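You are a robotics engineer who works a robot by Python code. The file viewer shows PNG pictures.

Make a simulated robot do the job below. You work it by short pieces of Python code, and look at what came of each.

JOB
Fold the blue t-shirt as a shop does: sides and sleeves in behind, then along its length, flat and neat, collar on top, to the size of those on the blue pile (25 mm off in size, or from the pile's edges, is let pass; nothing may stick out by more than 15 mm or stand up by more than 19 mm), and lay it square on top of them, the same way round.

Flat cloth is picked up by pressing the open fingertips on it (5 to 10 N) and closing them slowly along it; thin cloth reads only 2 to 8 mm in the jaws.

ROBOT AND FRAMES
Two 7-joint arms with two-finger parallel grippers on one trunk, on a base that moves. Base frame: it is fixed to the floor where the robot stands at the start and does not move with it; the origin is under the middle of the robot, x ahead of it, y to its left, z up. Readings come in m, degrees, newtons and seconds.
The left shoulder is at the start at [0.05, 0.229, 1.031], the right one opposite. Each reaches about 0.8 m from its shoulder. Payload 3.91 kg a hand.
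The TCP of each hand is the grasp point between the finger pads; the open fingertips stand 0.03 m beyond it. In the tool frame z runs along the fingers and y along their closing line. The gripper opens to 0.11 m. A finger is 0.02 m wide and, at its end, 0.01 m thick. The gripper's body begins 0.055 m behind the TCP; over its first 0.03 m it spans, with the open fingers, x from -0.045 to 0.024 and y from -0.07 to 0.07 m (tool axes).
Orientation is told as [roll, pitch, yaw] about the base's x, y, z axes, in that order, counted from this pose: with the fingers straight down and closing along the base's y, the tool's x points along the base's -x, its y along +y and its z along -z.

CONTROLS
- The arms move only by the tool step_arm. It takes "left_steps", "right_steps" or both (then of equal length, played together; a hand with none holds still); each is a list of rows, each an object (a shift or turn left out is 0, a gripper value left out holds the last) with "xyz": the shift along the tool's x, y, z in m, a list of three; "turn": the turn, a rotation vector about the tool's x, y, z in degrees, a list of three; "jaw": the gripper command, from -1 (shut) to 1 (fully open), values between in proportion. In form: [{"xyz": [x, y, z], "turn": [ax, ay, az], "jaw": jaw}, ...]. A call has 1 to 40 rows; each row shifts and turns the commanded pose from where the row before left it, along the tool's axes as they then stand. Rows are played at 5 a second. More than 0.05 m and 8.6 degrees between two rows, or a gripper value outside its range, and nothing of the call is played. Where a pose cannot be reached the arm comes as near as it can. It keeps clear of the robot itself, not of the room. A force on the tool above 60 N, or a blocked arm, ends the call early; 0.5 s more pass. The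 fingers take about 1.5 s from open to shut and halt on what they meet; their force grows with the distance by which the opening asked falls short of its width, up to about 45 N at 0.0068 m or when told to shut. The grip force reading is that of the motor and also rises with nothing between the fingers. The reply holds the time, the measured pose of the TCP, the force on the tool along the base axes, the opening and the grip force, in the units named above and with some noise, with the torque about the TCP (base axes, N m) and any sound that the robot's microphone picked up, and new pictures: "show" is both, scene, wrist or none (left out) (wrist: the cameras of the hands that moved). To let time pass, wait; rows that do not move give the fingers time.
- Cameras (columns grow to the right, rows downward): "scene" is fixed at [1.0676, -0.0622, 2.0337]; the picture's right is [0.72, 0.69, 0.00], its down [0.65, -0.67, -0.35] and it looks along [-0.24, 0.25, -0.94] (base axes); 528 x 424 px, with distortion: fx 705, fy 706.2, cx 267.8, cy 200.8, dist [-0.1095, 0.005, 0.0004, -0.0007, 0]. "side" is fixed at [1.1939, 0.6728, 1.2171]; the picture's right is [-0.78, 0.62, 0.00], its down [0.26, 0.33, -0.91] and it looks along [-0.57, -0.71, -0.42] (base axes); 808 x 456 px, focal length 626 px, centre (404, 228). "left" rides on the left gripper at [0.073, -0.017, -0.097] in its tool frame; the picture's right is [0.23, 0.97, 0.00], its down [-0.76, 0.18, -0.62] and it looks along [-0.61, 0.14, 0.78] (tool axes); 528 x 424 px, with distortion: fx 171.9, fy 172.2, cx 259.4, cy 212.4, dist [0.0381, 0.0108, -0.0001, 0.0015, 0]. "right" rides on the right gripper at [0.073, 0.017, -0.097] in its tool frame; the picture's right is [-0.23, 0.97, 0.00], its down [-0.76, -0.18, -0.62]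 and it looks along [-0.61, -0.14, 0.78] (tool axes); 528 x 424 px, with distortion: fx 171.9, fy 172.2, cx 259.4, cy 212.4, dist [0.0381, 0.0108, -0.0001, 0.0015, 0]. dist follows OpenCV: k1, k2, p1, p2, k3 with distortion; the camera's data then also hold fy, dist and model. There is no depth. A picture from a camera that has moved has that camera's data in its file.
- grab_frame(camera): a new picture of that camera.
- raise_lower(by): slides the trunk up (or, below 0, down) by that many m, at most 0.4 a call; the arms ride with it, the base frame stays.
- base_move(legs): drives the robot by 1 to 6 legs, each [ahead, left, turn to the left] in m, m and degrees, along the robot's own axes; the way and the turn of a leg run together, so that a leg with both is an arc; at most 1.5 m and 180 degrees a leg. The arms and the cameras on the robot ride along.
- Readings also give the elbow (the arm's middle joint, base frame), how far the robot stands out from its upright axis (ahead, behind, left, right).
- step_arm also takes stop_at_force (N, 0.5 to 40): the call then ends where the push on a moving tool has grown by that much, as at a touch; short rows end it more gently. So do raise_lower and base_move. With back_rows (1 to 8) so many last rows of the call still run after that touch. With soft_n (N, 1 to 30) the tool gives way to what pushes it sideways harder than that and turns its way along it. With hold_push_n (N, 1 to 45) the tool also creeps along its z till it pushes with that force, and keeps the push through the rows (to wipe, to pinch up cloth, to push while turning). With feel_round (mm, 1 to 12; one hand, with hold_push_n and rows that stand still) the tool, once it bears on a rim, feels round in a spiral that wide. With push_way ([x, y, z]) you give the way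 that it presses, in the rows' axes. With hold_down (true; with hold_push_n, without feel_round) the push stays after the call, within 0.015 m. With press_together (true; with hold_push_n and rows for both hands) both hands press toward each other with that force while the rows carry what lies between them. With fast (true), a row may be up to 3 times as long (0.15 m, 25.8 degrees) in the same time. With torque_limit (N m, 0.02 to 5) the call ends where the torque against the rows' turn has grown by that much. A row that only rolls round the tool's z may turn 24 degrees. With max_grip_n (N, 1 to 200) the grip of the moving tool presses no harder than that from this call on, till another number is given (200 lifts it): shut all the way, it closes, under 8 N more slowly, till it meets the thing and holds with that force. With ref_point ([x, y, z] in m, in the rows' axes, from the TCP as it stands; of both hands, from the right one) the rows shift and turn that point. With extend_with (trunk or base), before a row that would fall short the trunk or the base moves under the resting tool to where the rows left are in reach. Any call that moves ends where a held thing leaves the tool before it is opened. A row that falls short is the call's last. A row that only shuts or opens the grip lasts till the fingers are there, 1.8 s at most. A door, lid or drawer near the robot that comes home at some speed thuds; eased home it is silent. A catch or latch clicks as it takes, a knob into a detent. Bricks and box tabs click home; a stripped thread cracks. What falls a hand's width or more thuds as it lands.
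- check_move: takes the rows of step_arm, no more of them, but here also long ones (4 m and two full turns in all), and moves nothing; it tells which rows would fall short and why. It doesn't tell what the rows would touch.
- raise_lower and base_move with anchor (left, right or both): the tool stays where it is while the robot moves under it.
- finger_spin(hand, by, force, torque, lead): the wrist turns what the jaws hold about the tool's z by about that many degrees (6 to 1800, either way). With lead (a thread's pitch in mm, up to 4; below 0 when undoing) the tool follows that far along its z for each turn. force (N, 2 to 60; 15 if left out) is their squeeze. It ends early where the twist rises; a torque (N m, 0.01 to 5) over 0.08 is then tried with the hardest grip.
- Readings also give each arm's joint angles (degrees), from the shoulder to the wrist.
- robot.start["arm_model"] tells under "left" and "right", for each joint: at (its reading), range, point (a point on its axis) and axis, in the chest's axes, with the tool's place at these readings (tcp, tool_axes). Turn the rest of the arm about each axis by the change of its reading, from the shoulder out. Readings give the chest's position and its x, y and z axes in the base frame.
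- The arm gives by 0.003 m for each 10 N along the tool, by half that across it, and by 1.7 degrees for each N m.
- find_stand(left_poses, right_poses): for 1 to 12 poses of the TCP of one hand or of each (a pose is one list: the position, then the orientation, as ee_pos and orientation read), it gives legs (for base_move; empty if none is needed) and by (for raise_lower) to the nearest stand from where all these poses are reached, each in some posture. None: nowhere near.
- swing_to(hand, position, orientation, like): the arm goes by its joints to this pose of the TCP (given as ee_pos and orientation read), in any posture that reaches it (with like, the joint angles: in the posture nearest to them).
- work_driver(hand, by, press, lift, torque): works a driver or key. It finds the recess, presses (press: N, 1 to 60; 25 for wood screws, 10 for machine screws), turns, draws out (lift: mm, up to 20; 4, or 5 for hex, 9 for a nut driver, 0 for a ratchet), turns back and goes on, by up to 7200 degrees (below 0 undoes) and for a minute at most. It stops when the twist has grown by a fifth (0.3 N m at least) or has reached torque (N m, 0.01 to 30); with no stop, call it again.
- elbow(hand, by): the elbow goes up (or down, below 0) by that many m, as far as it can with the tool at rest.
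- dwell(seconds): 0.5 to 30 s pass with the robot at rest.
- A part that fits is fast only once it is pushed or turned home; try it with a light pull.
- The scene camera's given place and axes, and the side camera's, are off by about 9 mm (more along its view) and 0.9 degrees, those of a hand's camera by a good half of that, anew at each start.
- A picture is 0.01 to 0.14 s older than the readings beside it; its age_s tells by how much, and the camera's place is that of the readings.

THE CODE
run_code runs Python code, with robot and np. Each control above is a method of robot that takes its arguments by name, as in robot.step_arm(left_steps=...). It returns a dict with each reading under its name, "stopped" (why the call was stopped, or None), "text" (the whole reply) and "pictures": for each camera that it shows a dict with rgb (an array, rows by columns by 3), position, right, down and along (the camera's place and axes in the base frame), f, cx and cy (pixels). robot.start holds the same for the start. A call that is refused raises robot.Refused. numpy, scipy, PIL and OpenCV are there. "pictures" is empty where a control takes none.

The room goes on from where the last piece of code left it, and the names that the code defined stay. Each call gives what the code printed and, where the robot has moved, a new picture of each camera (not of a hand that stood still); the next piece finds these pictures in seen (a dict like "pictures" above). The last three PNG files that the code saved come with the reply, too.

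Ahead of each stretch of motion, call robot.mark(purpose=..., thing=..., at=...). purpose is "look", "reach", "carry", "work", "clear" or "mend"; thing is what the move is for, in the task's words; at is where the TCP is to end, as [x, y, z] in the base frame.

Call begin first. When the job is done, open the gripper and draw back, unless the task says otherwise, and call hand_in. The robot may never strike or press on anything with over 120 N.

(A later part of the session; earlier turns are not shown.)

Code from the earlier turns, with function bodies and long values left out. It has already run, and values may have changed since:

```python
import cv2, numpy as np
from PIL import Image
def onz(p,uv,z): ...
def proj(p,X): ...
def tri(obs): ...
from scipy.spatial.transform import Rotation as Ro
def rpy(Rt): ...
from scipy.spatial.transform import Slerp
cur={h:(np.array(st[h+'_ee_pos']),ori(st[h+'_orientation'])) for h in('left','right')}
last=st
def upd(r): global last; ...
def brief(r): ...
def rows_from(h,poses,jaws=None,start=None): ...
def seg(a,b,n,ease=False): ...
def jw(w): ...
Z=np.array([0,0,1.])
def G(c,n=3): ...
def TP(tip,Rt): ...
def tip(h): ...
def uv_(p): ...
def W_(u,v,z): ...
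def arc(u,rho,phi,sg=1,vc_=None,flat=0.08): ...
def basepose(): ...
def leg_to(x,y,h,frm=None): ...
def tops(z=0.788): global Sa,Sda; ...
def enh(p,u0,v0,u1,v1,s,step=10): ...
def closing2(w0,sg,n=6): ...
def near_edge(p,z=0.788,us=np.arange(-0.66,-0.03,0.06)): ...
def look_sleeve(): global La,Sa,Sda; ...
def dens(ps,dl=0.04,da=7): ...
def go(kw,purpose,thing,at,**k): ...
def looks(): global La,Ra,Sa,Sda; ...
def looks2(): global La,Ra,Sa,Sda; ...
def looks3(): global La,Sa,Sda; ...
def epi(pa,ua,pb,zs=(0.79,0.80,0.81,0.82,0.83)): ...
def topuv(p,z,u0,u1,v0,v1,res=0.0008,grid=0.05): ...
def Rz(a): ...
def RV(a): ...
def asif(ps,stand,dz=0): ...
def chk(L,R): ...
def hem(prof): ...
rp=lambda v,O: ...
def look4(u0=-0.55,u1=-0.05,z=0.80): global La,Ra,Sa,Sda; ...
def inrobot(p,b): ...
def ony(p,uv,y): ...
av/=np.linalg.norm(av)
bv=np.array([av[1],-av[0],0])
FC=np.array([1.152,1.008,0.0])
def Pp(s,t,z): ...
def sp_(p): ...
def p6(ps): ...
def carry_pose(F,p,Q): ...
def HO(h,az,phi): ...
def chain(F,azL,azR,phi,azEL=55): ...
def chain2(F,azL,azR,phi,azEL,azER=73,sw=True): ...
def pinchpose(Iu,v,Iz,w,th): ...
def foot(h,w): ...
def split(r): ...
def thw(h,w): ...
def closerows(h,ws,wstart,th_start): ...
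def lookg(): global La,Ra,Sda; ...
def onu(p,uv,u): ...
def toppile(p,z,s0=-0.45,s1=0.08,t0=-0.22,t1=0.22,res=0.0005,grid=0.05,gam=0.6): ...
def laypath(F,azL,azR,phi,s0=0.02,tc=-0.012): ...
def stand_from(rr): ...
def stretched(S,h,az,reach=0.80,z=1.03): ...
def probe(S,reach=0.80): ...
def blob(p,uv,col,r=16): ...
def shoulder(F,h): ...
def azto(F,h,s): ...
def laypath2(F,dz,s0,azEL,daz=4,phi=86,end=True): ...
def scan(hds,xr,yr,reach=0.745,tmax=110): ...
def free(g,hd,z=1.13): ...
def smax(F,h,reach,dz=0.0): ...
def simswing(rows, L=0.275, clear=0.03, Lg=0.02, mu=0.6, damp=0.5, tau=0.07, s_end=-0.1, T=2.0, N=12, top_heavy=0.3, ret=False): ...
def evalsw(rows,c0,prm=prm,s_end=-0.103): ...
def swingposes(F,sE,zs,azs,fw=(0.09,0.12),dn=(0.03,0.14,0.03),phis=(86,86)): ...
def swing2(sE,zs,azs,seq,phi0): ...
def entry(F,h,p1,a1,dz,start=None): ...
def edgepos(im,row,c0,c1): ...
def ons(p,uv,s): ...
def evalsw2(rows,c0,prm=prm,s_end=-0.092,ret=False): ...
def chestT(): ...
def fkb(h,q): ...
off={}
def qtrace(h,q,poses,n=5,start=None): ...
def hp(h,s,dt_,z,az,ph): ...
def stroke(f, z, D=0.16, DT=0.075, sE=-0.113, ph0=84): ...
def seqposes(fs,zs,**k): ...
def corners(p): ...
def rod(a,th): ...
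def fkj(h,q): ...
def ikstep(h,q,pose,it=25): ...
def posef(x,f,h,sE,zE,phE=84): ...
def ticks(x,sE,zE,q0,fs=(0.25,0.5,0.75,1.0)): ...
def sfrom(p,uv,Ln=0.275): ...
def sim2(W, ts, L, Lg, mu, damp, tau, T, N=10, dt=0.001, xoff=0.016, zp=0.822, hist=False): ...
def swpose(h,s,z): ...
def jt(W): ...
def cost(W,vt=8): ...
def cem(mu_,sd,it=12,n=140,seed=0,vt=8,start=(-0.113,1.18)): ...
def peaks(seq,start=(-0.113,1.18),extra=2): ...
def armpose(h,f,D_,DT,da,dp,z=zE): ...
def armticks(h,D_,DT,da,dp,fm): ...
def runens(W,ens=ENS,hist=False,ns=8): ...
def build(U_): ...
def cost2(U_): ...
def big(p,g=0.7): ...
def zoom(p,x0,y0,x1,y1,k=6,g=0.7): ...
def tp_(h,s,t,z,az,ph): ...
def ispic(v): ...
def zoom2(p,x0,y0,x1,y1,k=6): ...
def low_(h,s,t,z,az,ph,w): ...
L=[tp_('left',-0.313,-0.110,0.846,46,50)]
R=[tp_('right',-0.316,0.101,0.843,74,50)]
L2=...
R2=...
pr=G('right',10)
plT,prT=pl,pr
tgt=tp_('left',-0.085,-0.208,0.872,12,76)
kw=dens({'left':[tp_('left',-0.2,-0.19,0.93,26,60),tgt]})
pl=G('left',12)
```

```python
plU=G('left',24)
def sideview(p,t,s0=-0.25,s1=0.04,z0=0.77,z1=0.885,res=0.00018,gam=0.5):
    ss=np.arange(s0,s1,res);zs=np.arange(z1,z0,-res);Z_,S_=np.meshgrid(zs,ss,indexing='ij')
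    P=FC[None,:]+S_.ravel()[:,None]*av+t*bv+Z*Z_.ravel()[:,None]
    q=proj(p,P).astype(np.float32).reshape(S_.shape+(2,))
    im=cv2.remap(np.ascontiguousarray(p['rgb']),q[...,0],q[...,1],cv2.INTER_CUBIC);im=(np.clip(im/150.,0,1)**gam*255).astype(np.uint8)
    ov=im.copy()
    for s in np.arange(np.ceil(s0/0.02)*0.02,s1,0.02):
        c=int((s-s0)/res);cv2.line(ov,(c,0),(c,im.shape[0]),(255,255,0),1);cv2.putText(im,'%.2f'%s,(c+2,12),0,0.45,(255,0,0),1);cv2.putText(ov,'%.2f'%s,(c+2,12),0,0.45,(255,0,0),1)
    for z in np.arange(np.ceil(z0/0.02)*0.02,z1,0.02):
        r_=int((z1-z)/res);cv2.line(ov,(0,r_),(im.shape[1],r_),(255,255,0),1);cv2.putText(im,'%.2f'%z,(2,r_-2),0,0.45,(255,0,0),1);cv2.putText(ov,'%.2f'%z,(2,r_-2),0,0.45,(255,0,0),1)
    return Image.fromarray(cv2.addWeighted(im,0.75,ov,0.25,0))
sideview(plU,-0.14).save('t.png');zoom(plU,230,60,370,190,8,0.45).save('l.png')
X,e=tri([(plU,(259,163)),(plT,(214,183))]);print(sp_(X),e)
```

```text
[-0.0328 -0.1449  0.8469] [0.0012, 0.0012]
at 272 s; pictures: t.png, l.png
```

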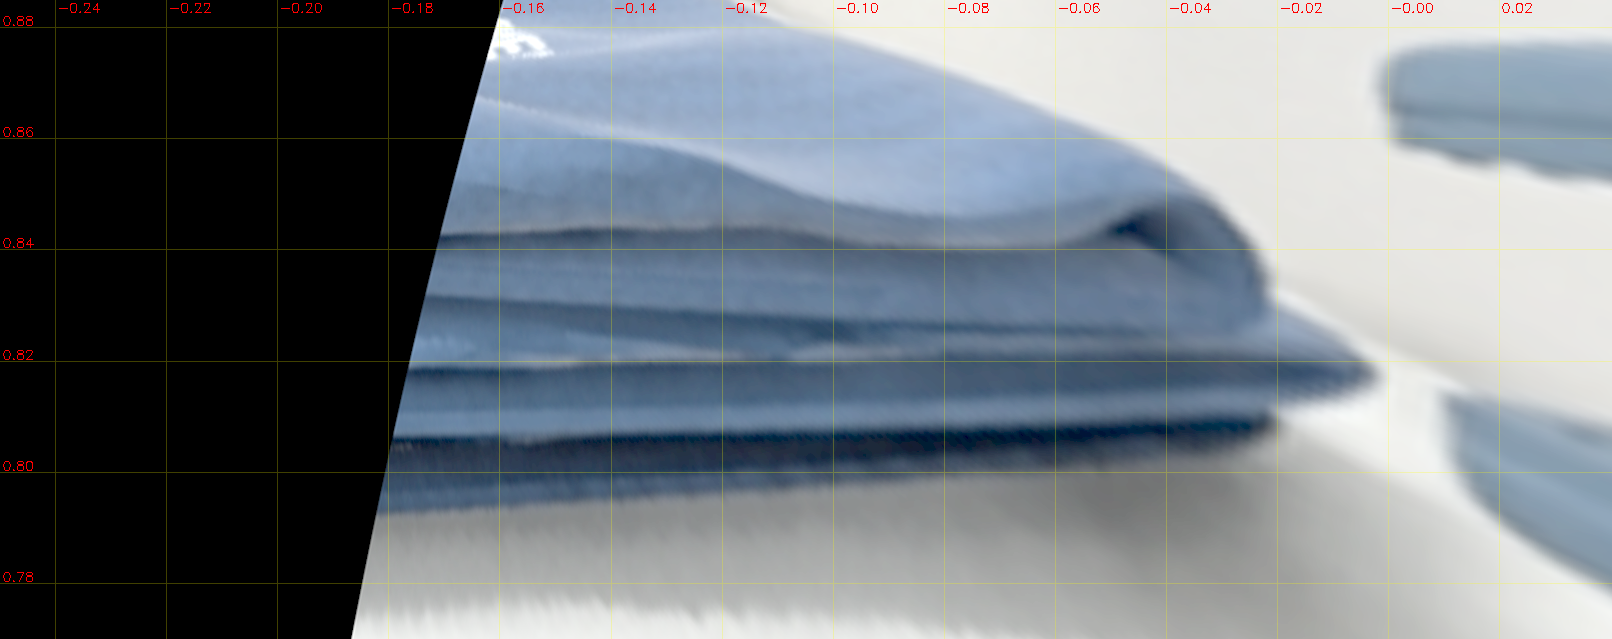

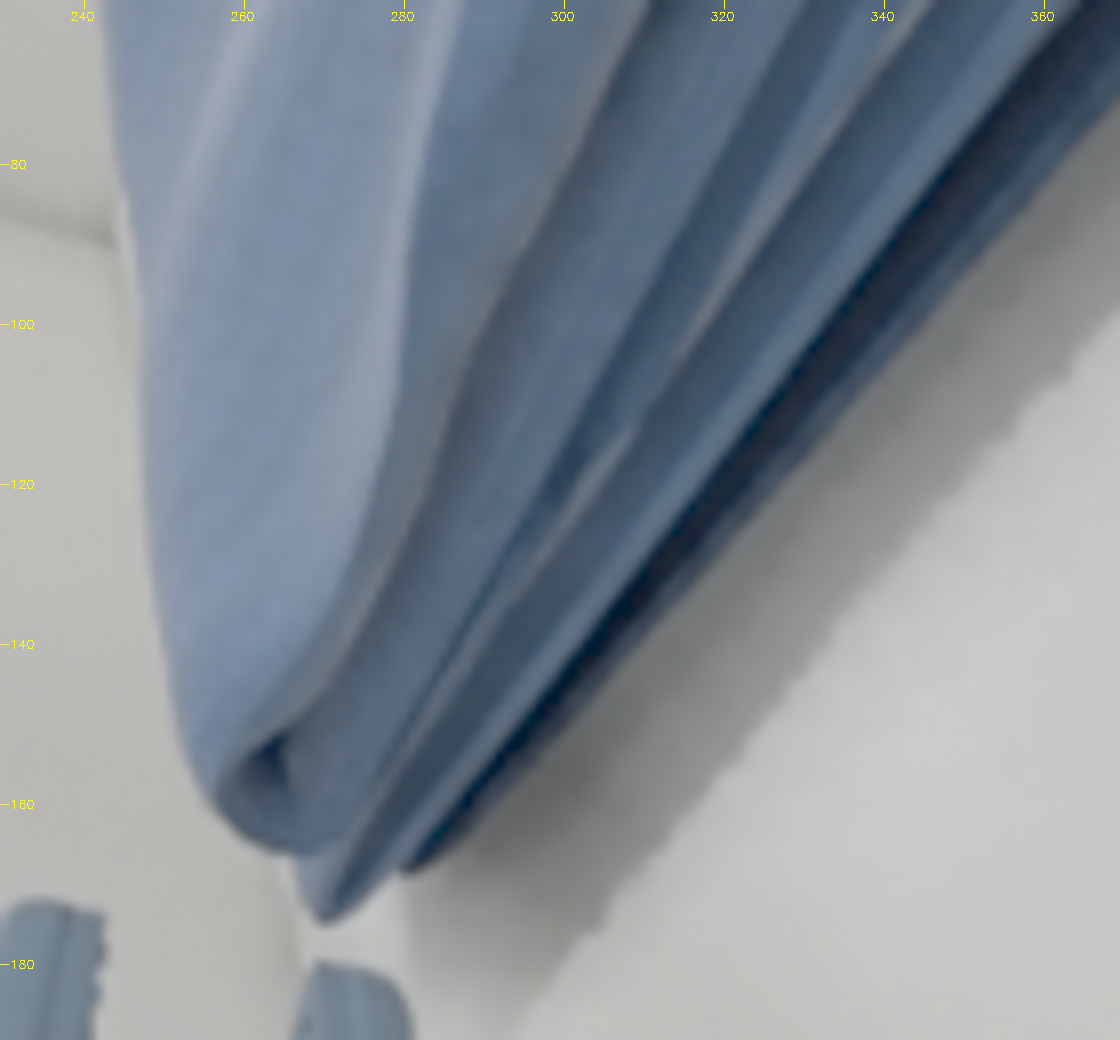

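```python
prT2=G('right',24)
feats=[('white',(246.5,47.5),(278,161.5)),('C top',(218,35),(249,145.5)),('T',(203.5,73),(240,157)),('3',(243,134),(271,202)),('E end',(228,137),(258,196)),('neck',(307.5,53),(327.5,191))]
for nm,a,b_ in feats:
    X,e=tri([(plT,a),(prT,b_)]);print(nm,sp_(X),e)
def rect(p,z,ss,ts):
    S_,T_=np.meshgrid(ss,ts,indexing='ij');P=FC[None,:]+S_.ravel()[:,None]*av+T_.ravel()[:,None]*bv+Z*(z if np.isscalar(z) else z.ravel()[:,None])
    q=proj(p,P).astype(np.float32).reshape(S_.shape+(2,));g=np.log(p['rgb'].astype(np.float32).sum(2)+20)
    return cv2.remap(g,q[...,0],q[...,1],cv2.INTER_CUBIC,borderValue=float('nan'))
ss=np.arange(0.0,-0.38,-0.001);ts=np.arange(-0.16,0.16,0.001)
def hp_(a,s1=1.0,s2=6):
    m=np.isfinite(a);a=np.where(m,a,np.nanmean(a));return cv2.GaussianBlur(a,(0,0),s1)-cv2.GaussianBlur(a,(0,0),s2)
A=hp_(rect(plT,0.85,ss,ts));B=hp_(rect(prT2,0.85,ss,ts))
Image.fromarray(np.clip(128+np.hstack([A,B])*2500,0,255).astype(np.uint8)).resize((1600,950),Image.BICUBIC).save('t.png')
```

```text
white [-0.2052  0.0295  0.8473] [0.0042, 0.0042]
C top [-0.1615  0.059   0.8591] [0.0007, 0.0007]
T [-0.1186  0.0335  0.8609] [0.006, 0.006]
3 [-0.1676 -0.0668  0.8485] [0.003, 0.003]
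E end [-0.1275 -0.0632  0.8488] [0.0037, 0.0037]
neck [-0.2874 -0.0112  0.8397] [0.0045, 0.0045]
at 272 s; pictures: t.png
```

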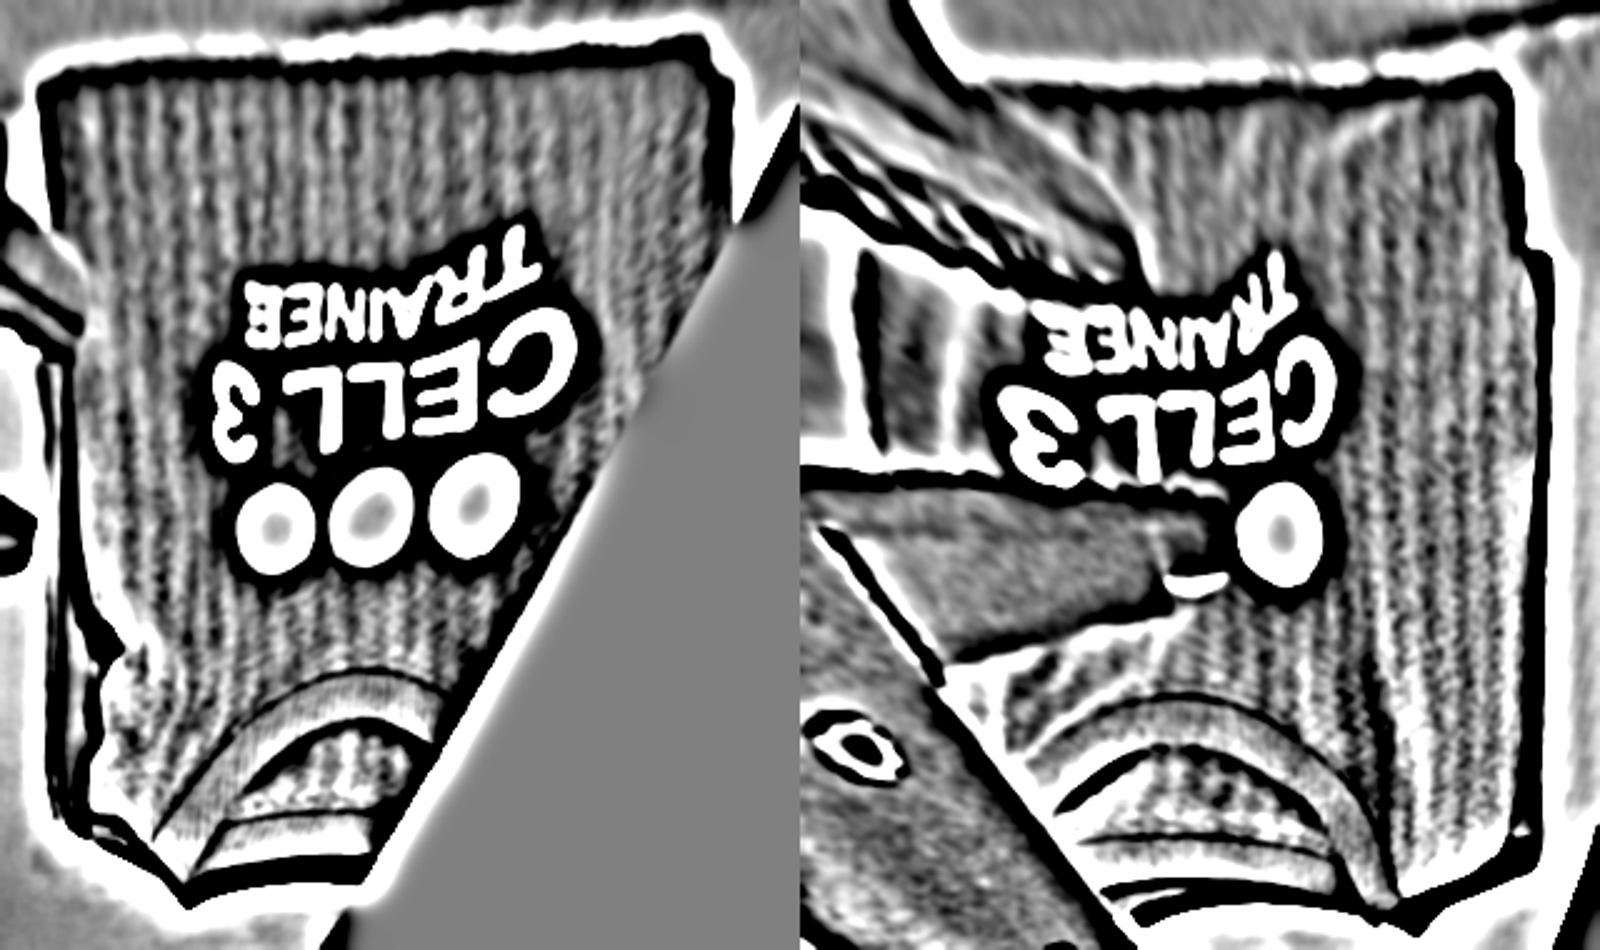

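```python
R0=np.array([[-1,0,0],[0,1,0],[0,0,-1.]])
def HB(az,ph): return Rz(az)@Ro.from_euler('y',-ph,degrees=True).as_matrix()@R0   # camera behind/below, closing level
print(HB(0,25).round(2),rpy(HB(0,25)))
hov=TP(np.array([0.895,0.925,0.975]),HB(5,36))
mid=(np.array([0.88,0.955,0.945]),Slerp([0,1],Ro.from_matrix([cur['left'][1],HO('left',10,50)]))(1).as_matrix())
kw=dens({'left':[mid,hov]});print(len(kw['left_steps']),robot.check_move(**kw)['text'])
qn={h:np.array(last[h+'_joint angles']) for h in('left','right')};CH,CA=chestT();off['left']=cur['left'][0]-fkj('left',qn['left'])[0]
Q,e=qtrace('left',qn['left'],[mid,hov],n=8,start=cur['left']);print(Q.round(0),e)
# same arm from the new stand
stand=(0.538,0.405,-3.5);q=Q[-1]
for f in np.linspace(0,1,12)[1:]:
    CH=np.array([0.4545+f*(stand[0]-0.4545),0.3875+f*(stand[1]-0.3875),1.08]);CA=Rz(50.8+f*(stand[2]-50.8));q,e=ikstep('left',q,hov)
print('after turn',q.round(0),e)
for az,ph in((0,25),(0,30),(5,28)):
    P=[TP(Pp(-0.02,0,0.95),HB(az,ph+5)),TP(Pp(-0.03,0,0.83),HB(az,ph)),TP(Pp(0.0,0,0.83),HB(az,ph))]
    Q2,e=qtrace('left',q,P,n=8,start=hov);print(az,ph,Q2[1:].round(0).tolist(),round(e,4))
CH,CA=chestT()
```

```text
[[-0.91  0.    0.42]
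 [ 0.    1.    0.  ]
 [-0.42  0.   -0.91]] [  0. -25.   0.]
18 left hand would fall short: row 4, 8, 11, 13, 15, 17 (row 4: joint 3, 5 at its end (1 is at the shoulder); short by 0.014 m and 5.0 degrees; another posture of the arm reaches the last pose; with extend_with the robot looks for a place from which the rows are in reach)
[[  78.   14. -100.   46. -154.   -6.  -28.]
 [ 108.   13. -137.   70. -143.    0.   -2.]
 [ 118.   10. -137.   76. -155.   -5.  -57.]] 0.1971157768014634
after turn [  47.  123.  -56.  132. -111.   43. -130.] 0.08707004502939378
0 25 [[47.0, 91.0, -55.0, 101.0, -130.0, 43.0, -130.0], [47.0, 78.0, -55.0, 94.0, -131.0, 55.0, -130.0], [47.0, 77.0, -55.0, 90.0, -133.0, 53.0, -130.0]] 0.1711
0 30 [[36.0, 95.0, -48.0, 102.0, -130.0, 34.0, -130.0], [36.0, 81.0, -48.0, 95.0, -134.0, 46.0, -130.0], [36.0, 80.0, -48.0, 91.0, -136.0, 44.0, -130.0]] 0.155
5 28 [[47.0, 90.0, -53.0, 100.0, -128.0, 44.0, -130.0], [47.0, 77.0, -53.0, 92.0, -131.0, 56.0, -130.0], [47.0, 76.0, -53.0, 88.0, -132.0, 54.0, -130.0]] 0.1496
at 272 s; pictures: scene, side
```

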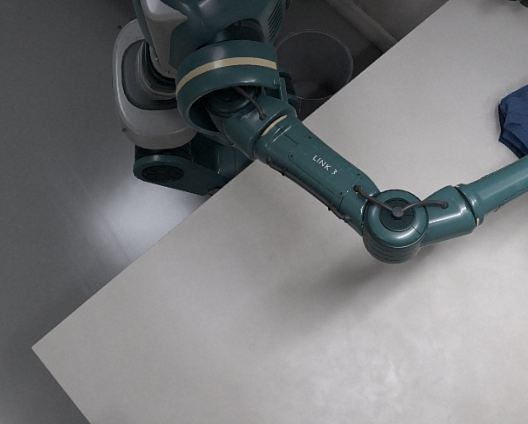

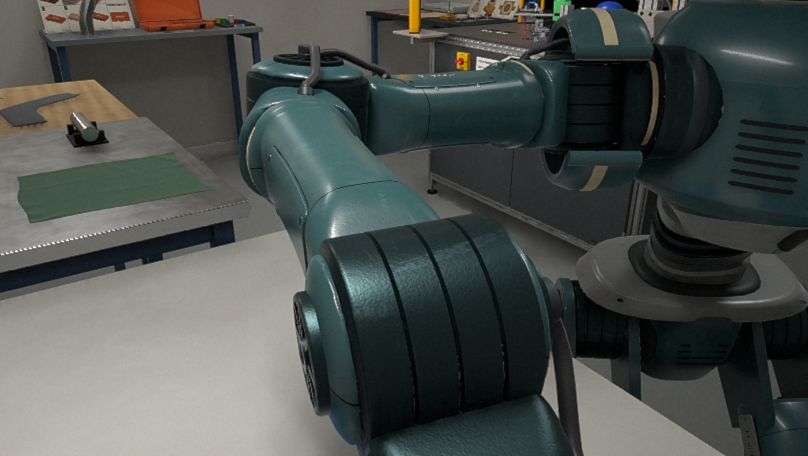

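```python
stand=(0.538,0.405,-3.5)
mid=tp_('left',-0.135,-0.215,0.915,24,64)
for nm,Rr_ in(('behind',np.eye(3)),('front',np.diag([-1.,-1,1]))):
    hov=TP(np.array([0.90,0.915,0.97]),HB(12,38)@Rr_)
    kw=dens({'left':[mid,hov]},da=8);print(nm,len(kw['left_steps']),robot.check_move(**kw)['text'])
    CH,CA=chestT();Q,e=qtrace('left',qn['left'],[mid,hov],n=12,start=cur['left']);print(Q.round(0),e);q=Q[-1]
    for f in np.linspace(0,1,16)[1:]:
        CH=np.array([0.4545+f*(stand[0]-0.4545),0.3875+f*(stand[1]-0.3875),1.08]);CA=Rz(50.8+f*(stand[2]-50.8));q,e=ikstep('left',q,hov)
    print('after turn',q.round(0),e)
    for az,ph in((0,25),(0,30)):
        P=[TP(Pp(-0.02,0,0.95),HB(az,ph+5)@Rr_),TP(Pp(-0.03,0,0.83),HB(az,ph)@Rr_),TP(Pp(0.0,0,0.83),HB(az,ph)@Rr_)]
        Q2,e=qtrace('left',q,P,n=10,start=hov);print(az,ph,Q2[1:].round(0).tolist(),round(e,4))
CH,CA=chestT()
```

```text
behind 16 every row is in reach
[[  78.   14. -100.   46. -154.   -6.  -28.]
 [  90.   19. -103.   73. -143.   28.  -24.]
 [ 100.   11.  -97.   58.  -86.   53. -169.]] 0.01291303947080432
after turn [ 119.  120.  -94.  126. -103.   80. -160.] 2.7990790302137587e-07
0 25 [[113.0, 77.0, -101.0, 76.0, -95.0, 71.0, -169.0], [113.0, 82.0, -101.0, 82.0, -94.0, 77.0, -169.0], [113.0, 81.0, -101.0, 79.0, -95.0, 77.0, -169.0]] 0.1751
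0 30 [[102.0, 77.0, -91.0, 76.0, -98.0, 65.0, -169.0], [102.0, 77.0, -91.0, 77.0, -96.0, 73.0, -169.0], [102.0, 77.0, -91.0, 74.0, -97.0, 73.0, -169.0]] 0.1559
front 14 every row is in reach
[[  78.   14. -100.   46. -154.   -6.  -28.]
 [  90.   19. -103.   73. -143.   28.  -24.]
 [  94.   10.  -84.   53.  -94.   60.    5.]] 1.9644865845880035e-06
after turn [ 99. 120. -82. 126. -98.  70.  22.] 3.525161142445019e-07
0 25 [[96.0, 68.0, -85.0, 52.0, -87.0, 70.0, -14.0], [82.0, 66.0, -88.0, 50.0, -83.0, 60.0, -15.0], [82.0, 59.0, -87.0, 34.0, -79.0, 62.0, -25.0]] 0.0
0 30 [[95.0, 72.0, -87.0, 58.0, -86.0, 63.0, -12.0], [82.0, 70.0, -91.0, 56.0, -81.0, 52.0, -13.0], [81.0, 65.0, -89.0, 42.0, -76.0, 55.0, -23.0]] 0.0
at 272 s; pictures: scene, side
```

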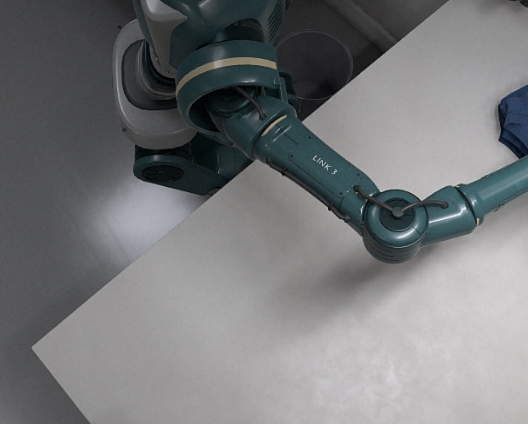

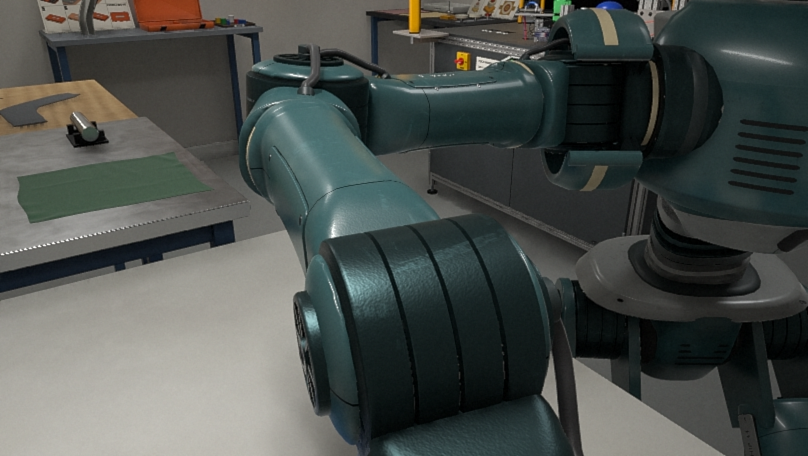

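```python
FR=np.diag([-1.,-1,1])
def HF(az,ph): return HB(az,ph)@FR
hov=TP(np.array([0.90,0.915,0.97]),HF(12,38))
kw=dens({'left':[mid,hov]},da=8)
r=go(kw,'reach','blue t-shirt',hov[0])
a=(0.474,0.384,16);b_=(0.536,0.403,-3.5)
legs=[leg_to(*a),leg_to(*b_,frm=a)];print(legs)
robot.mark(purpose='reach',thing='blue t-shirt',at=[float(v) for v in hov[0]])
r=upd(robot.base_move(legs=legs,anchor='left'));brief(r);print(r['text'][-420:]);print(r['left_elbow'],r['right_elbow'])
```

```text
stopped None t 275.8 base [0.4545, 0.3875, 50.8] chest [0.4539, 0.3858, 1.0792]
  left [0.8827, 0.9108, 0.9938] [0.3, 38.0, -167.9] F [0.1, -0.3, 0.3] w 0.0199 gf 0.1 q [90.8, 9.2, -76.6, 53.1, -100.3, 63.3, 4.7]
  right [1.1309, 0.6813, 0.9868] [-44.2, -0.2, 163.0] F [0.0, 0.2, -0.6] w 0.0202 gf 0.0 q [99.7, 54.4, -97.3, 73.9, -81.9, 48.1, 86.1]
[[0.016023465948319993, -0.012780480986853563, -34.91781461727413], [0.06400843941029619, 0.012196100843962873, -19.5]]
stopped None t 284.3 base [0.534, 0.4019, -3.1] chest [0.5344, 0.403, 1.0796]
  left [0.8794, 0.912, 0.9943] [-0.4, 38.0, -168.2] F [-0.3, -0.1, 0.2] w 0.0199 gf 0.1 q [88.5, 120.9, -75.7, 125.6, -96.0, 64.8, 22.7]
  right [1.1703, 0.0265, 0.9871] [-44.2, -0.2, 108.8] F [0.2, 0.1, -0.2] w 0.0202 gf 0.1 q [99.7, 54.4, -97.3, 73.9, -81.9, 48.0, 86.1]
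]
right_grip_width: 0.0202
right_finger_force: 0.1
right_joint angles: [99.7, 54.4, -97.3, 73.9, -81.9, 48.0, 86.1]
right_elbow: [0.7518, -0.0799, 1.1101]
trunk travel left (down, up): [-0.3, 0.203]
robot x, y, heading: [0.534, 0.4019, -3.1]
stands out: [0.69, 0.3, 0.58, 0.53]
chest position: [0.5344, 0.403, 1.0796]
chest axes: [[0.9984, -0.0569, 0.0003], [0.0569, 0.9984, 0.0001], [-0.0003, 0.0, 1.0]]
stops so far: 2
[0.471, 0.9119, 1.0878] [0.7518, -0.0799, 1.1101]
at 284 s; pictures: scene, right, left, side
```

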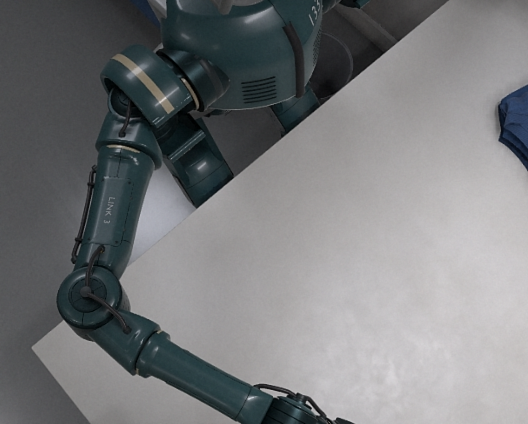

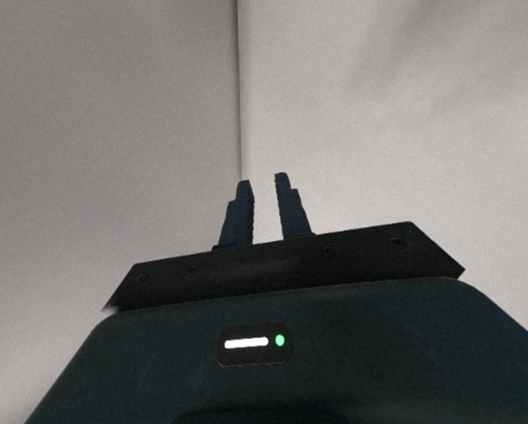

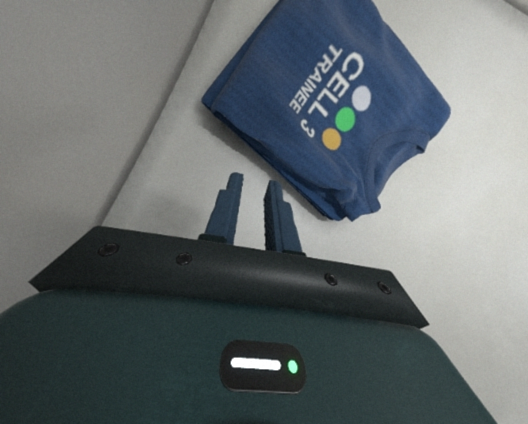

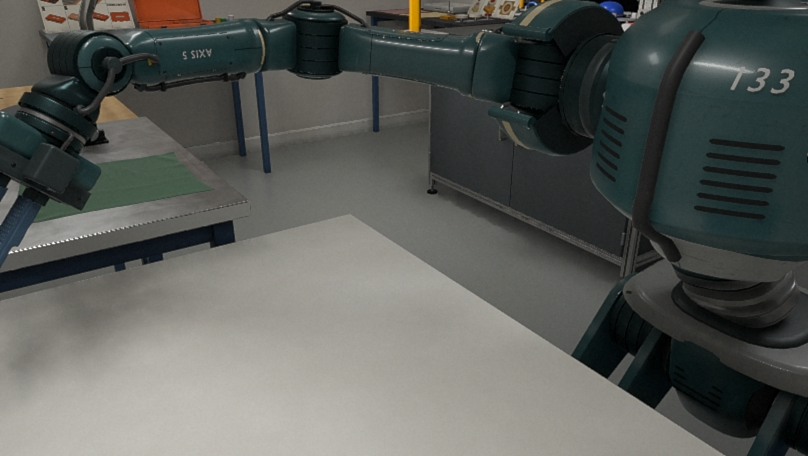

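```python
plV=G('left',16)
h2=TP(Pp(-0.02,-0.11,0.945),HF(2,34))
r=go(dens({'left':[h2]}),'reach','blue t-shirt',h2[0])
plW=G('left',16);print(sp_(plV['position']),sp_(plW['position']))
Image.fromarray(np.hstack([np.array(toppile(p,0.84,s0=-0.42,s1=0.08)) for p in(plV,plW)])).save('t.png')
zoom(plV,190,0,460,235,5,0.55).save('r.png');big(plW,0.55).save('l.png')
```

```text
stopped None t 285.8 base [0.534, 0.4019, -3.1] chest [0.5344, 0.4029, 1.0796]
  left [1.0239, 1.0198, 0.9697] [0.1, 34.0, -177.9] F [-0.3, 0.0, 0.0] w 0.0199 gf 0.1 q [84.0, 90.7, -75.2, 76.1, -86.2, 65.1, -10.3]
  right [1.1703, 0.0265, 0.9871] [-44.2, -0.2, 108.8] F [0.1, 0.2, -0.5] w 0.0202 gf 0.0 q [99.7, 54.4, -97.3, 73.9, -81.9, 48.0, 86.1]
[-0.1584 -0.2413  1.1147] [-0.0083 -0.1245  1.0899]
at 286 s; pictures: scene, left, side, t.png, r.png, l.png
```

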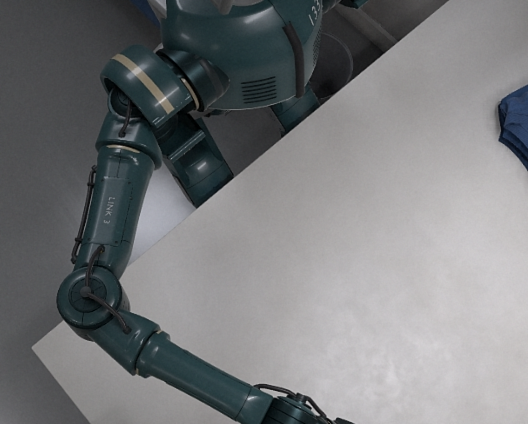

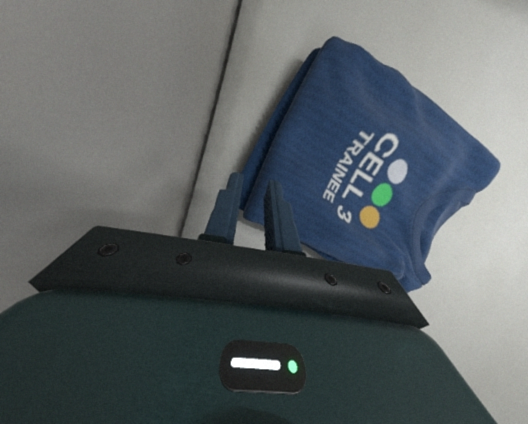

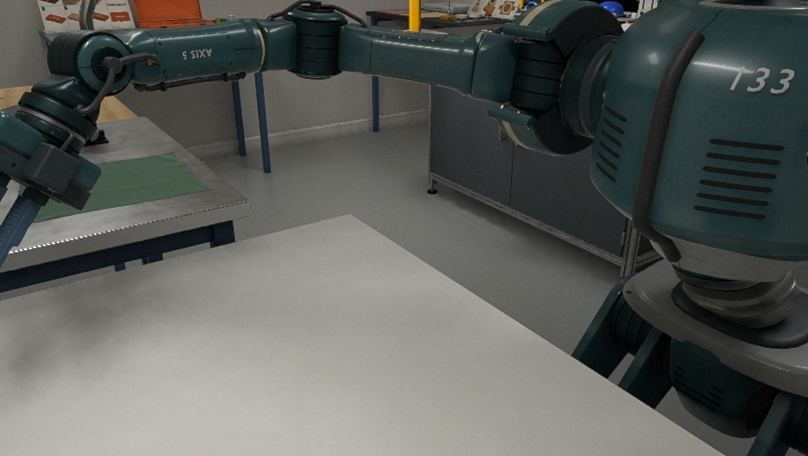

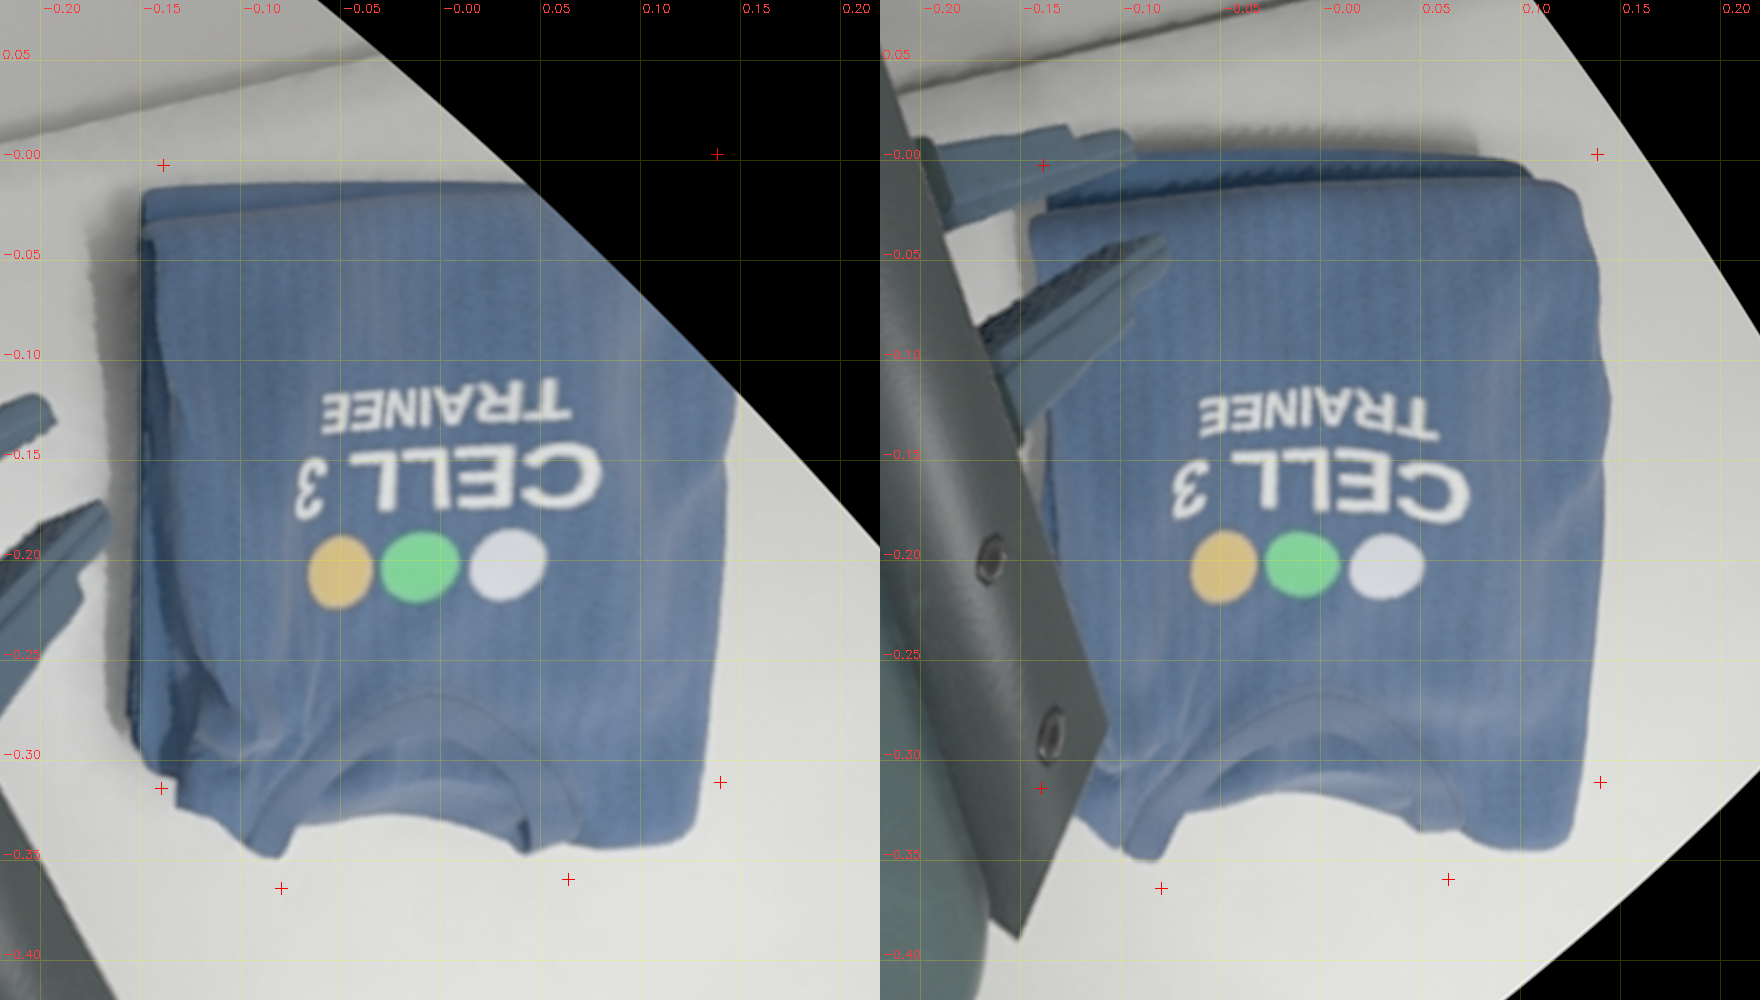

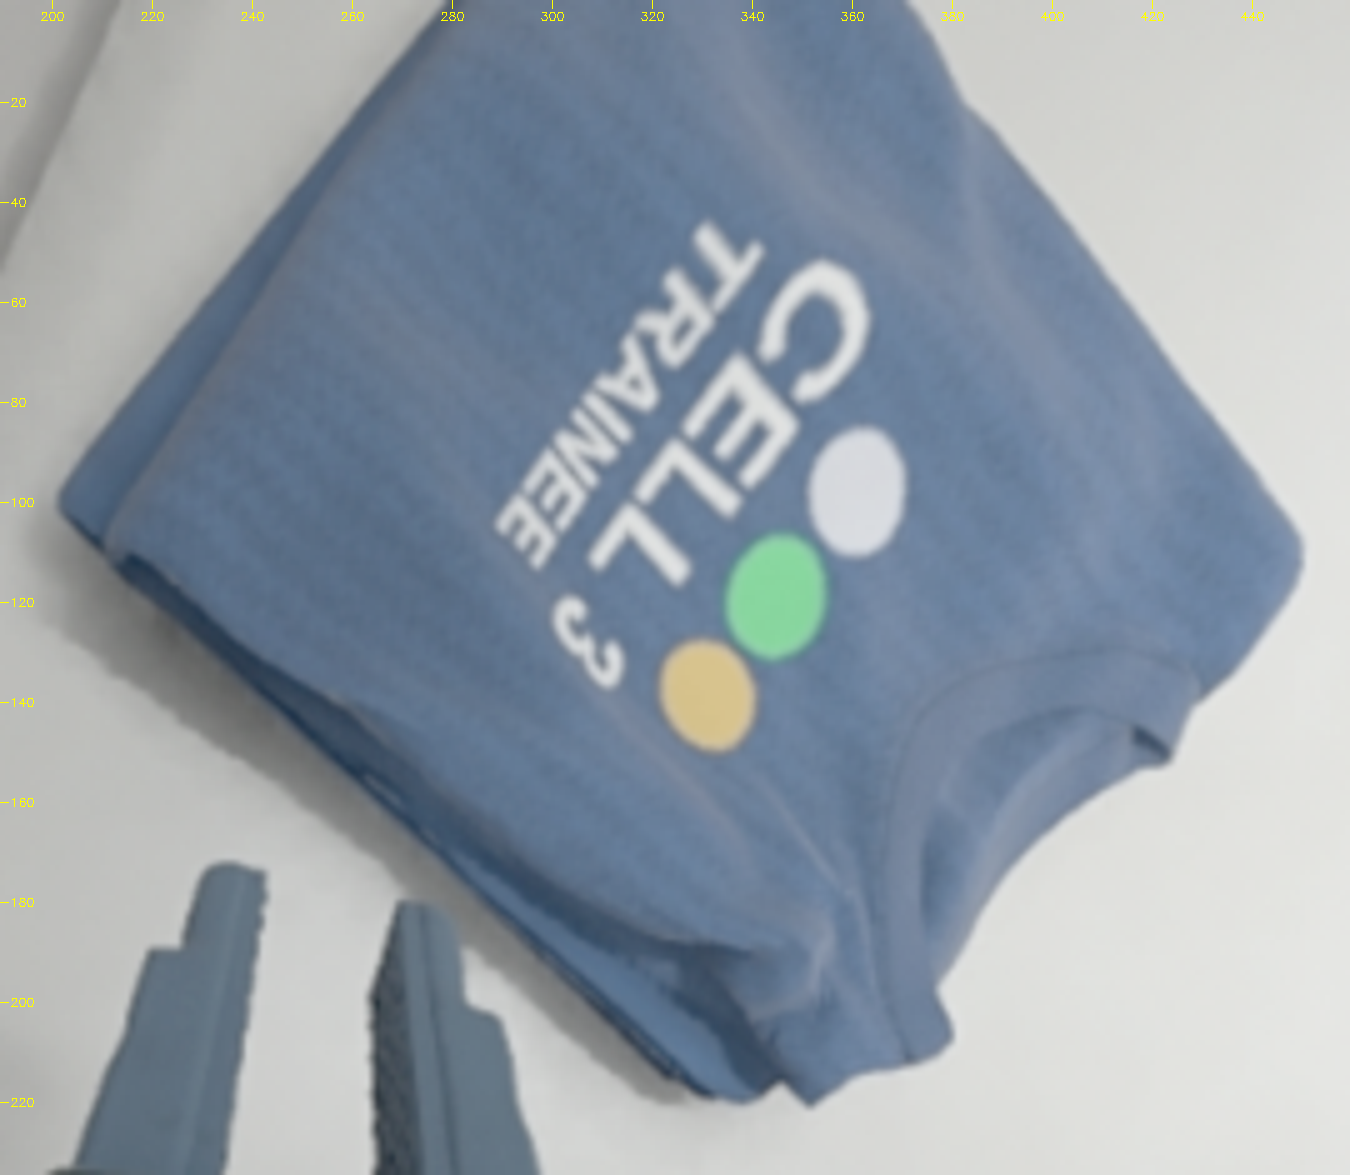

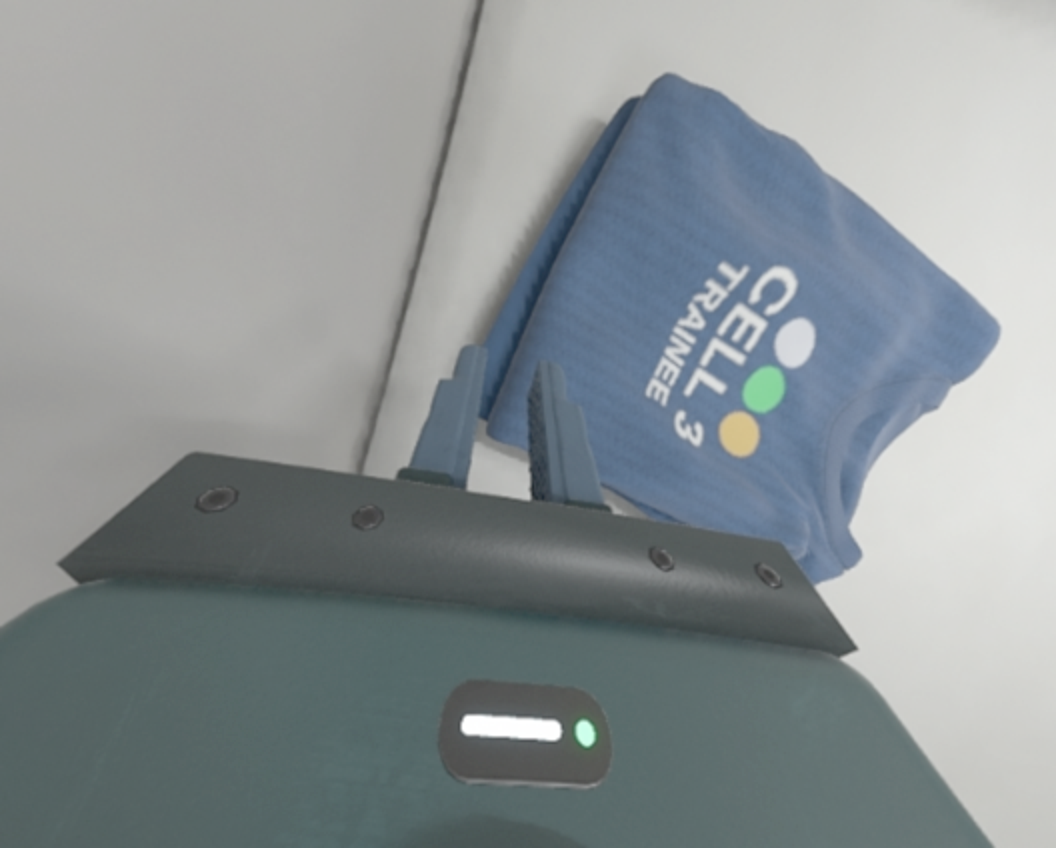

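```python
for u in[(197,150),(240,2),(183,235)]: print('table edge',onz(plW,u,0.782).round(3))
pre=TP(Pp(-0.031,-0.092,0.872),HF(-7,14))
P=seg(cur['left'],pre,4)
kw={'left_steps':rows_from('left',P,[jw(0.028),None,None,None])}
print(robot.check_move(left_steps=kw['left_steps']+rows_from('left',[TP(Pp(-0.031,-0.092,0.828),HF(-7,14)),TP(Pp(-0.005,-0.092,0.835),HF(-7,14))],start=pre))['text'])
r=go(kw,'reach','blue t-shirt',pre[0])
plX=G('left',12);print(sp_(plX['position']),sp_(tip('left')),tip('left'))
big(plX,0.55).save('l.png');toppile(plX,0.84,s0=-0.2,s1=0.1,t0=-0.22,t1=0.08,res=0.0003,grid=0.02).save('t.png')
```

```text
table edge [1.092 1.117 0.782]
table edge [1.318 1.092 0.782]
table edge [0.946 1.112 0.782]
every row is in reach
stopped None t 287.2 base [0.534, 0.4019, -3.1] chest [0.5347, 0.403, 1.0796]
  left [1.048, 1.0066, 0.9016] [-0.2, 13.9, 172.9] F [-0.2, 0.0, 0.4] w 0.0279 gf 0.1 q [82.2, 73.9, -77.0, 56.0, -89.8, 80.4, -22.4]
  right [1.1705, 0.0265, 0.987] [-44.2, -0.2, 108.8] F [0.1, 0.4, -0.2] w 0.0202 gf 0.1 q [99.7, 54.4, -97.3, 73.9, -81.9, 48.0, 86.1]
[-0.0082 -0.0548  1.0121] [-0.0303 -0.092   0.8725] [1.05516448 1.00581315 0.87247868]
at 287 s; pictures: scene, left, side, l.png, t.png
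```

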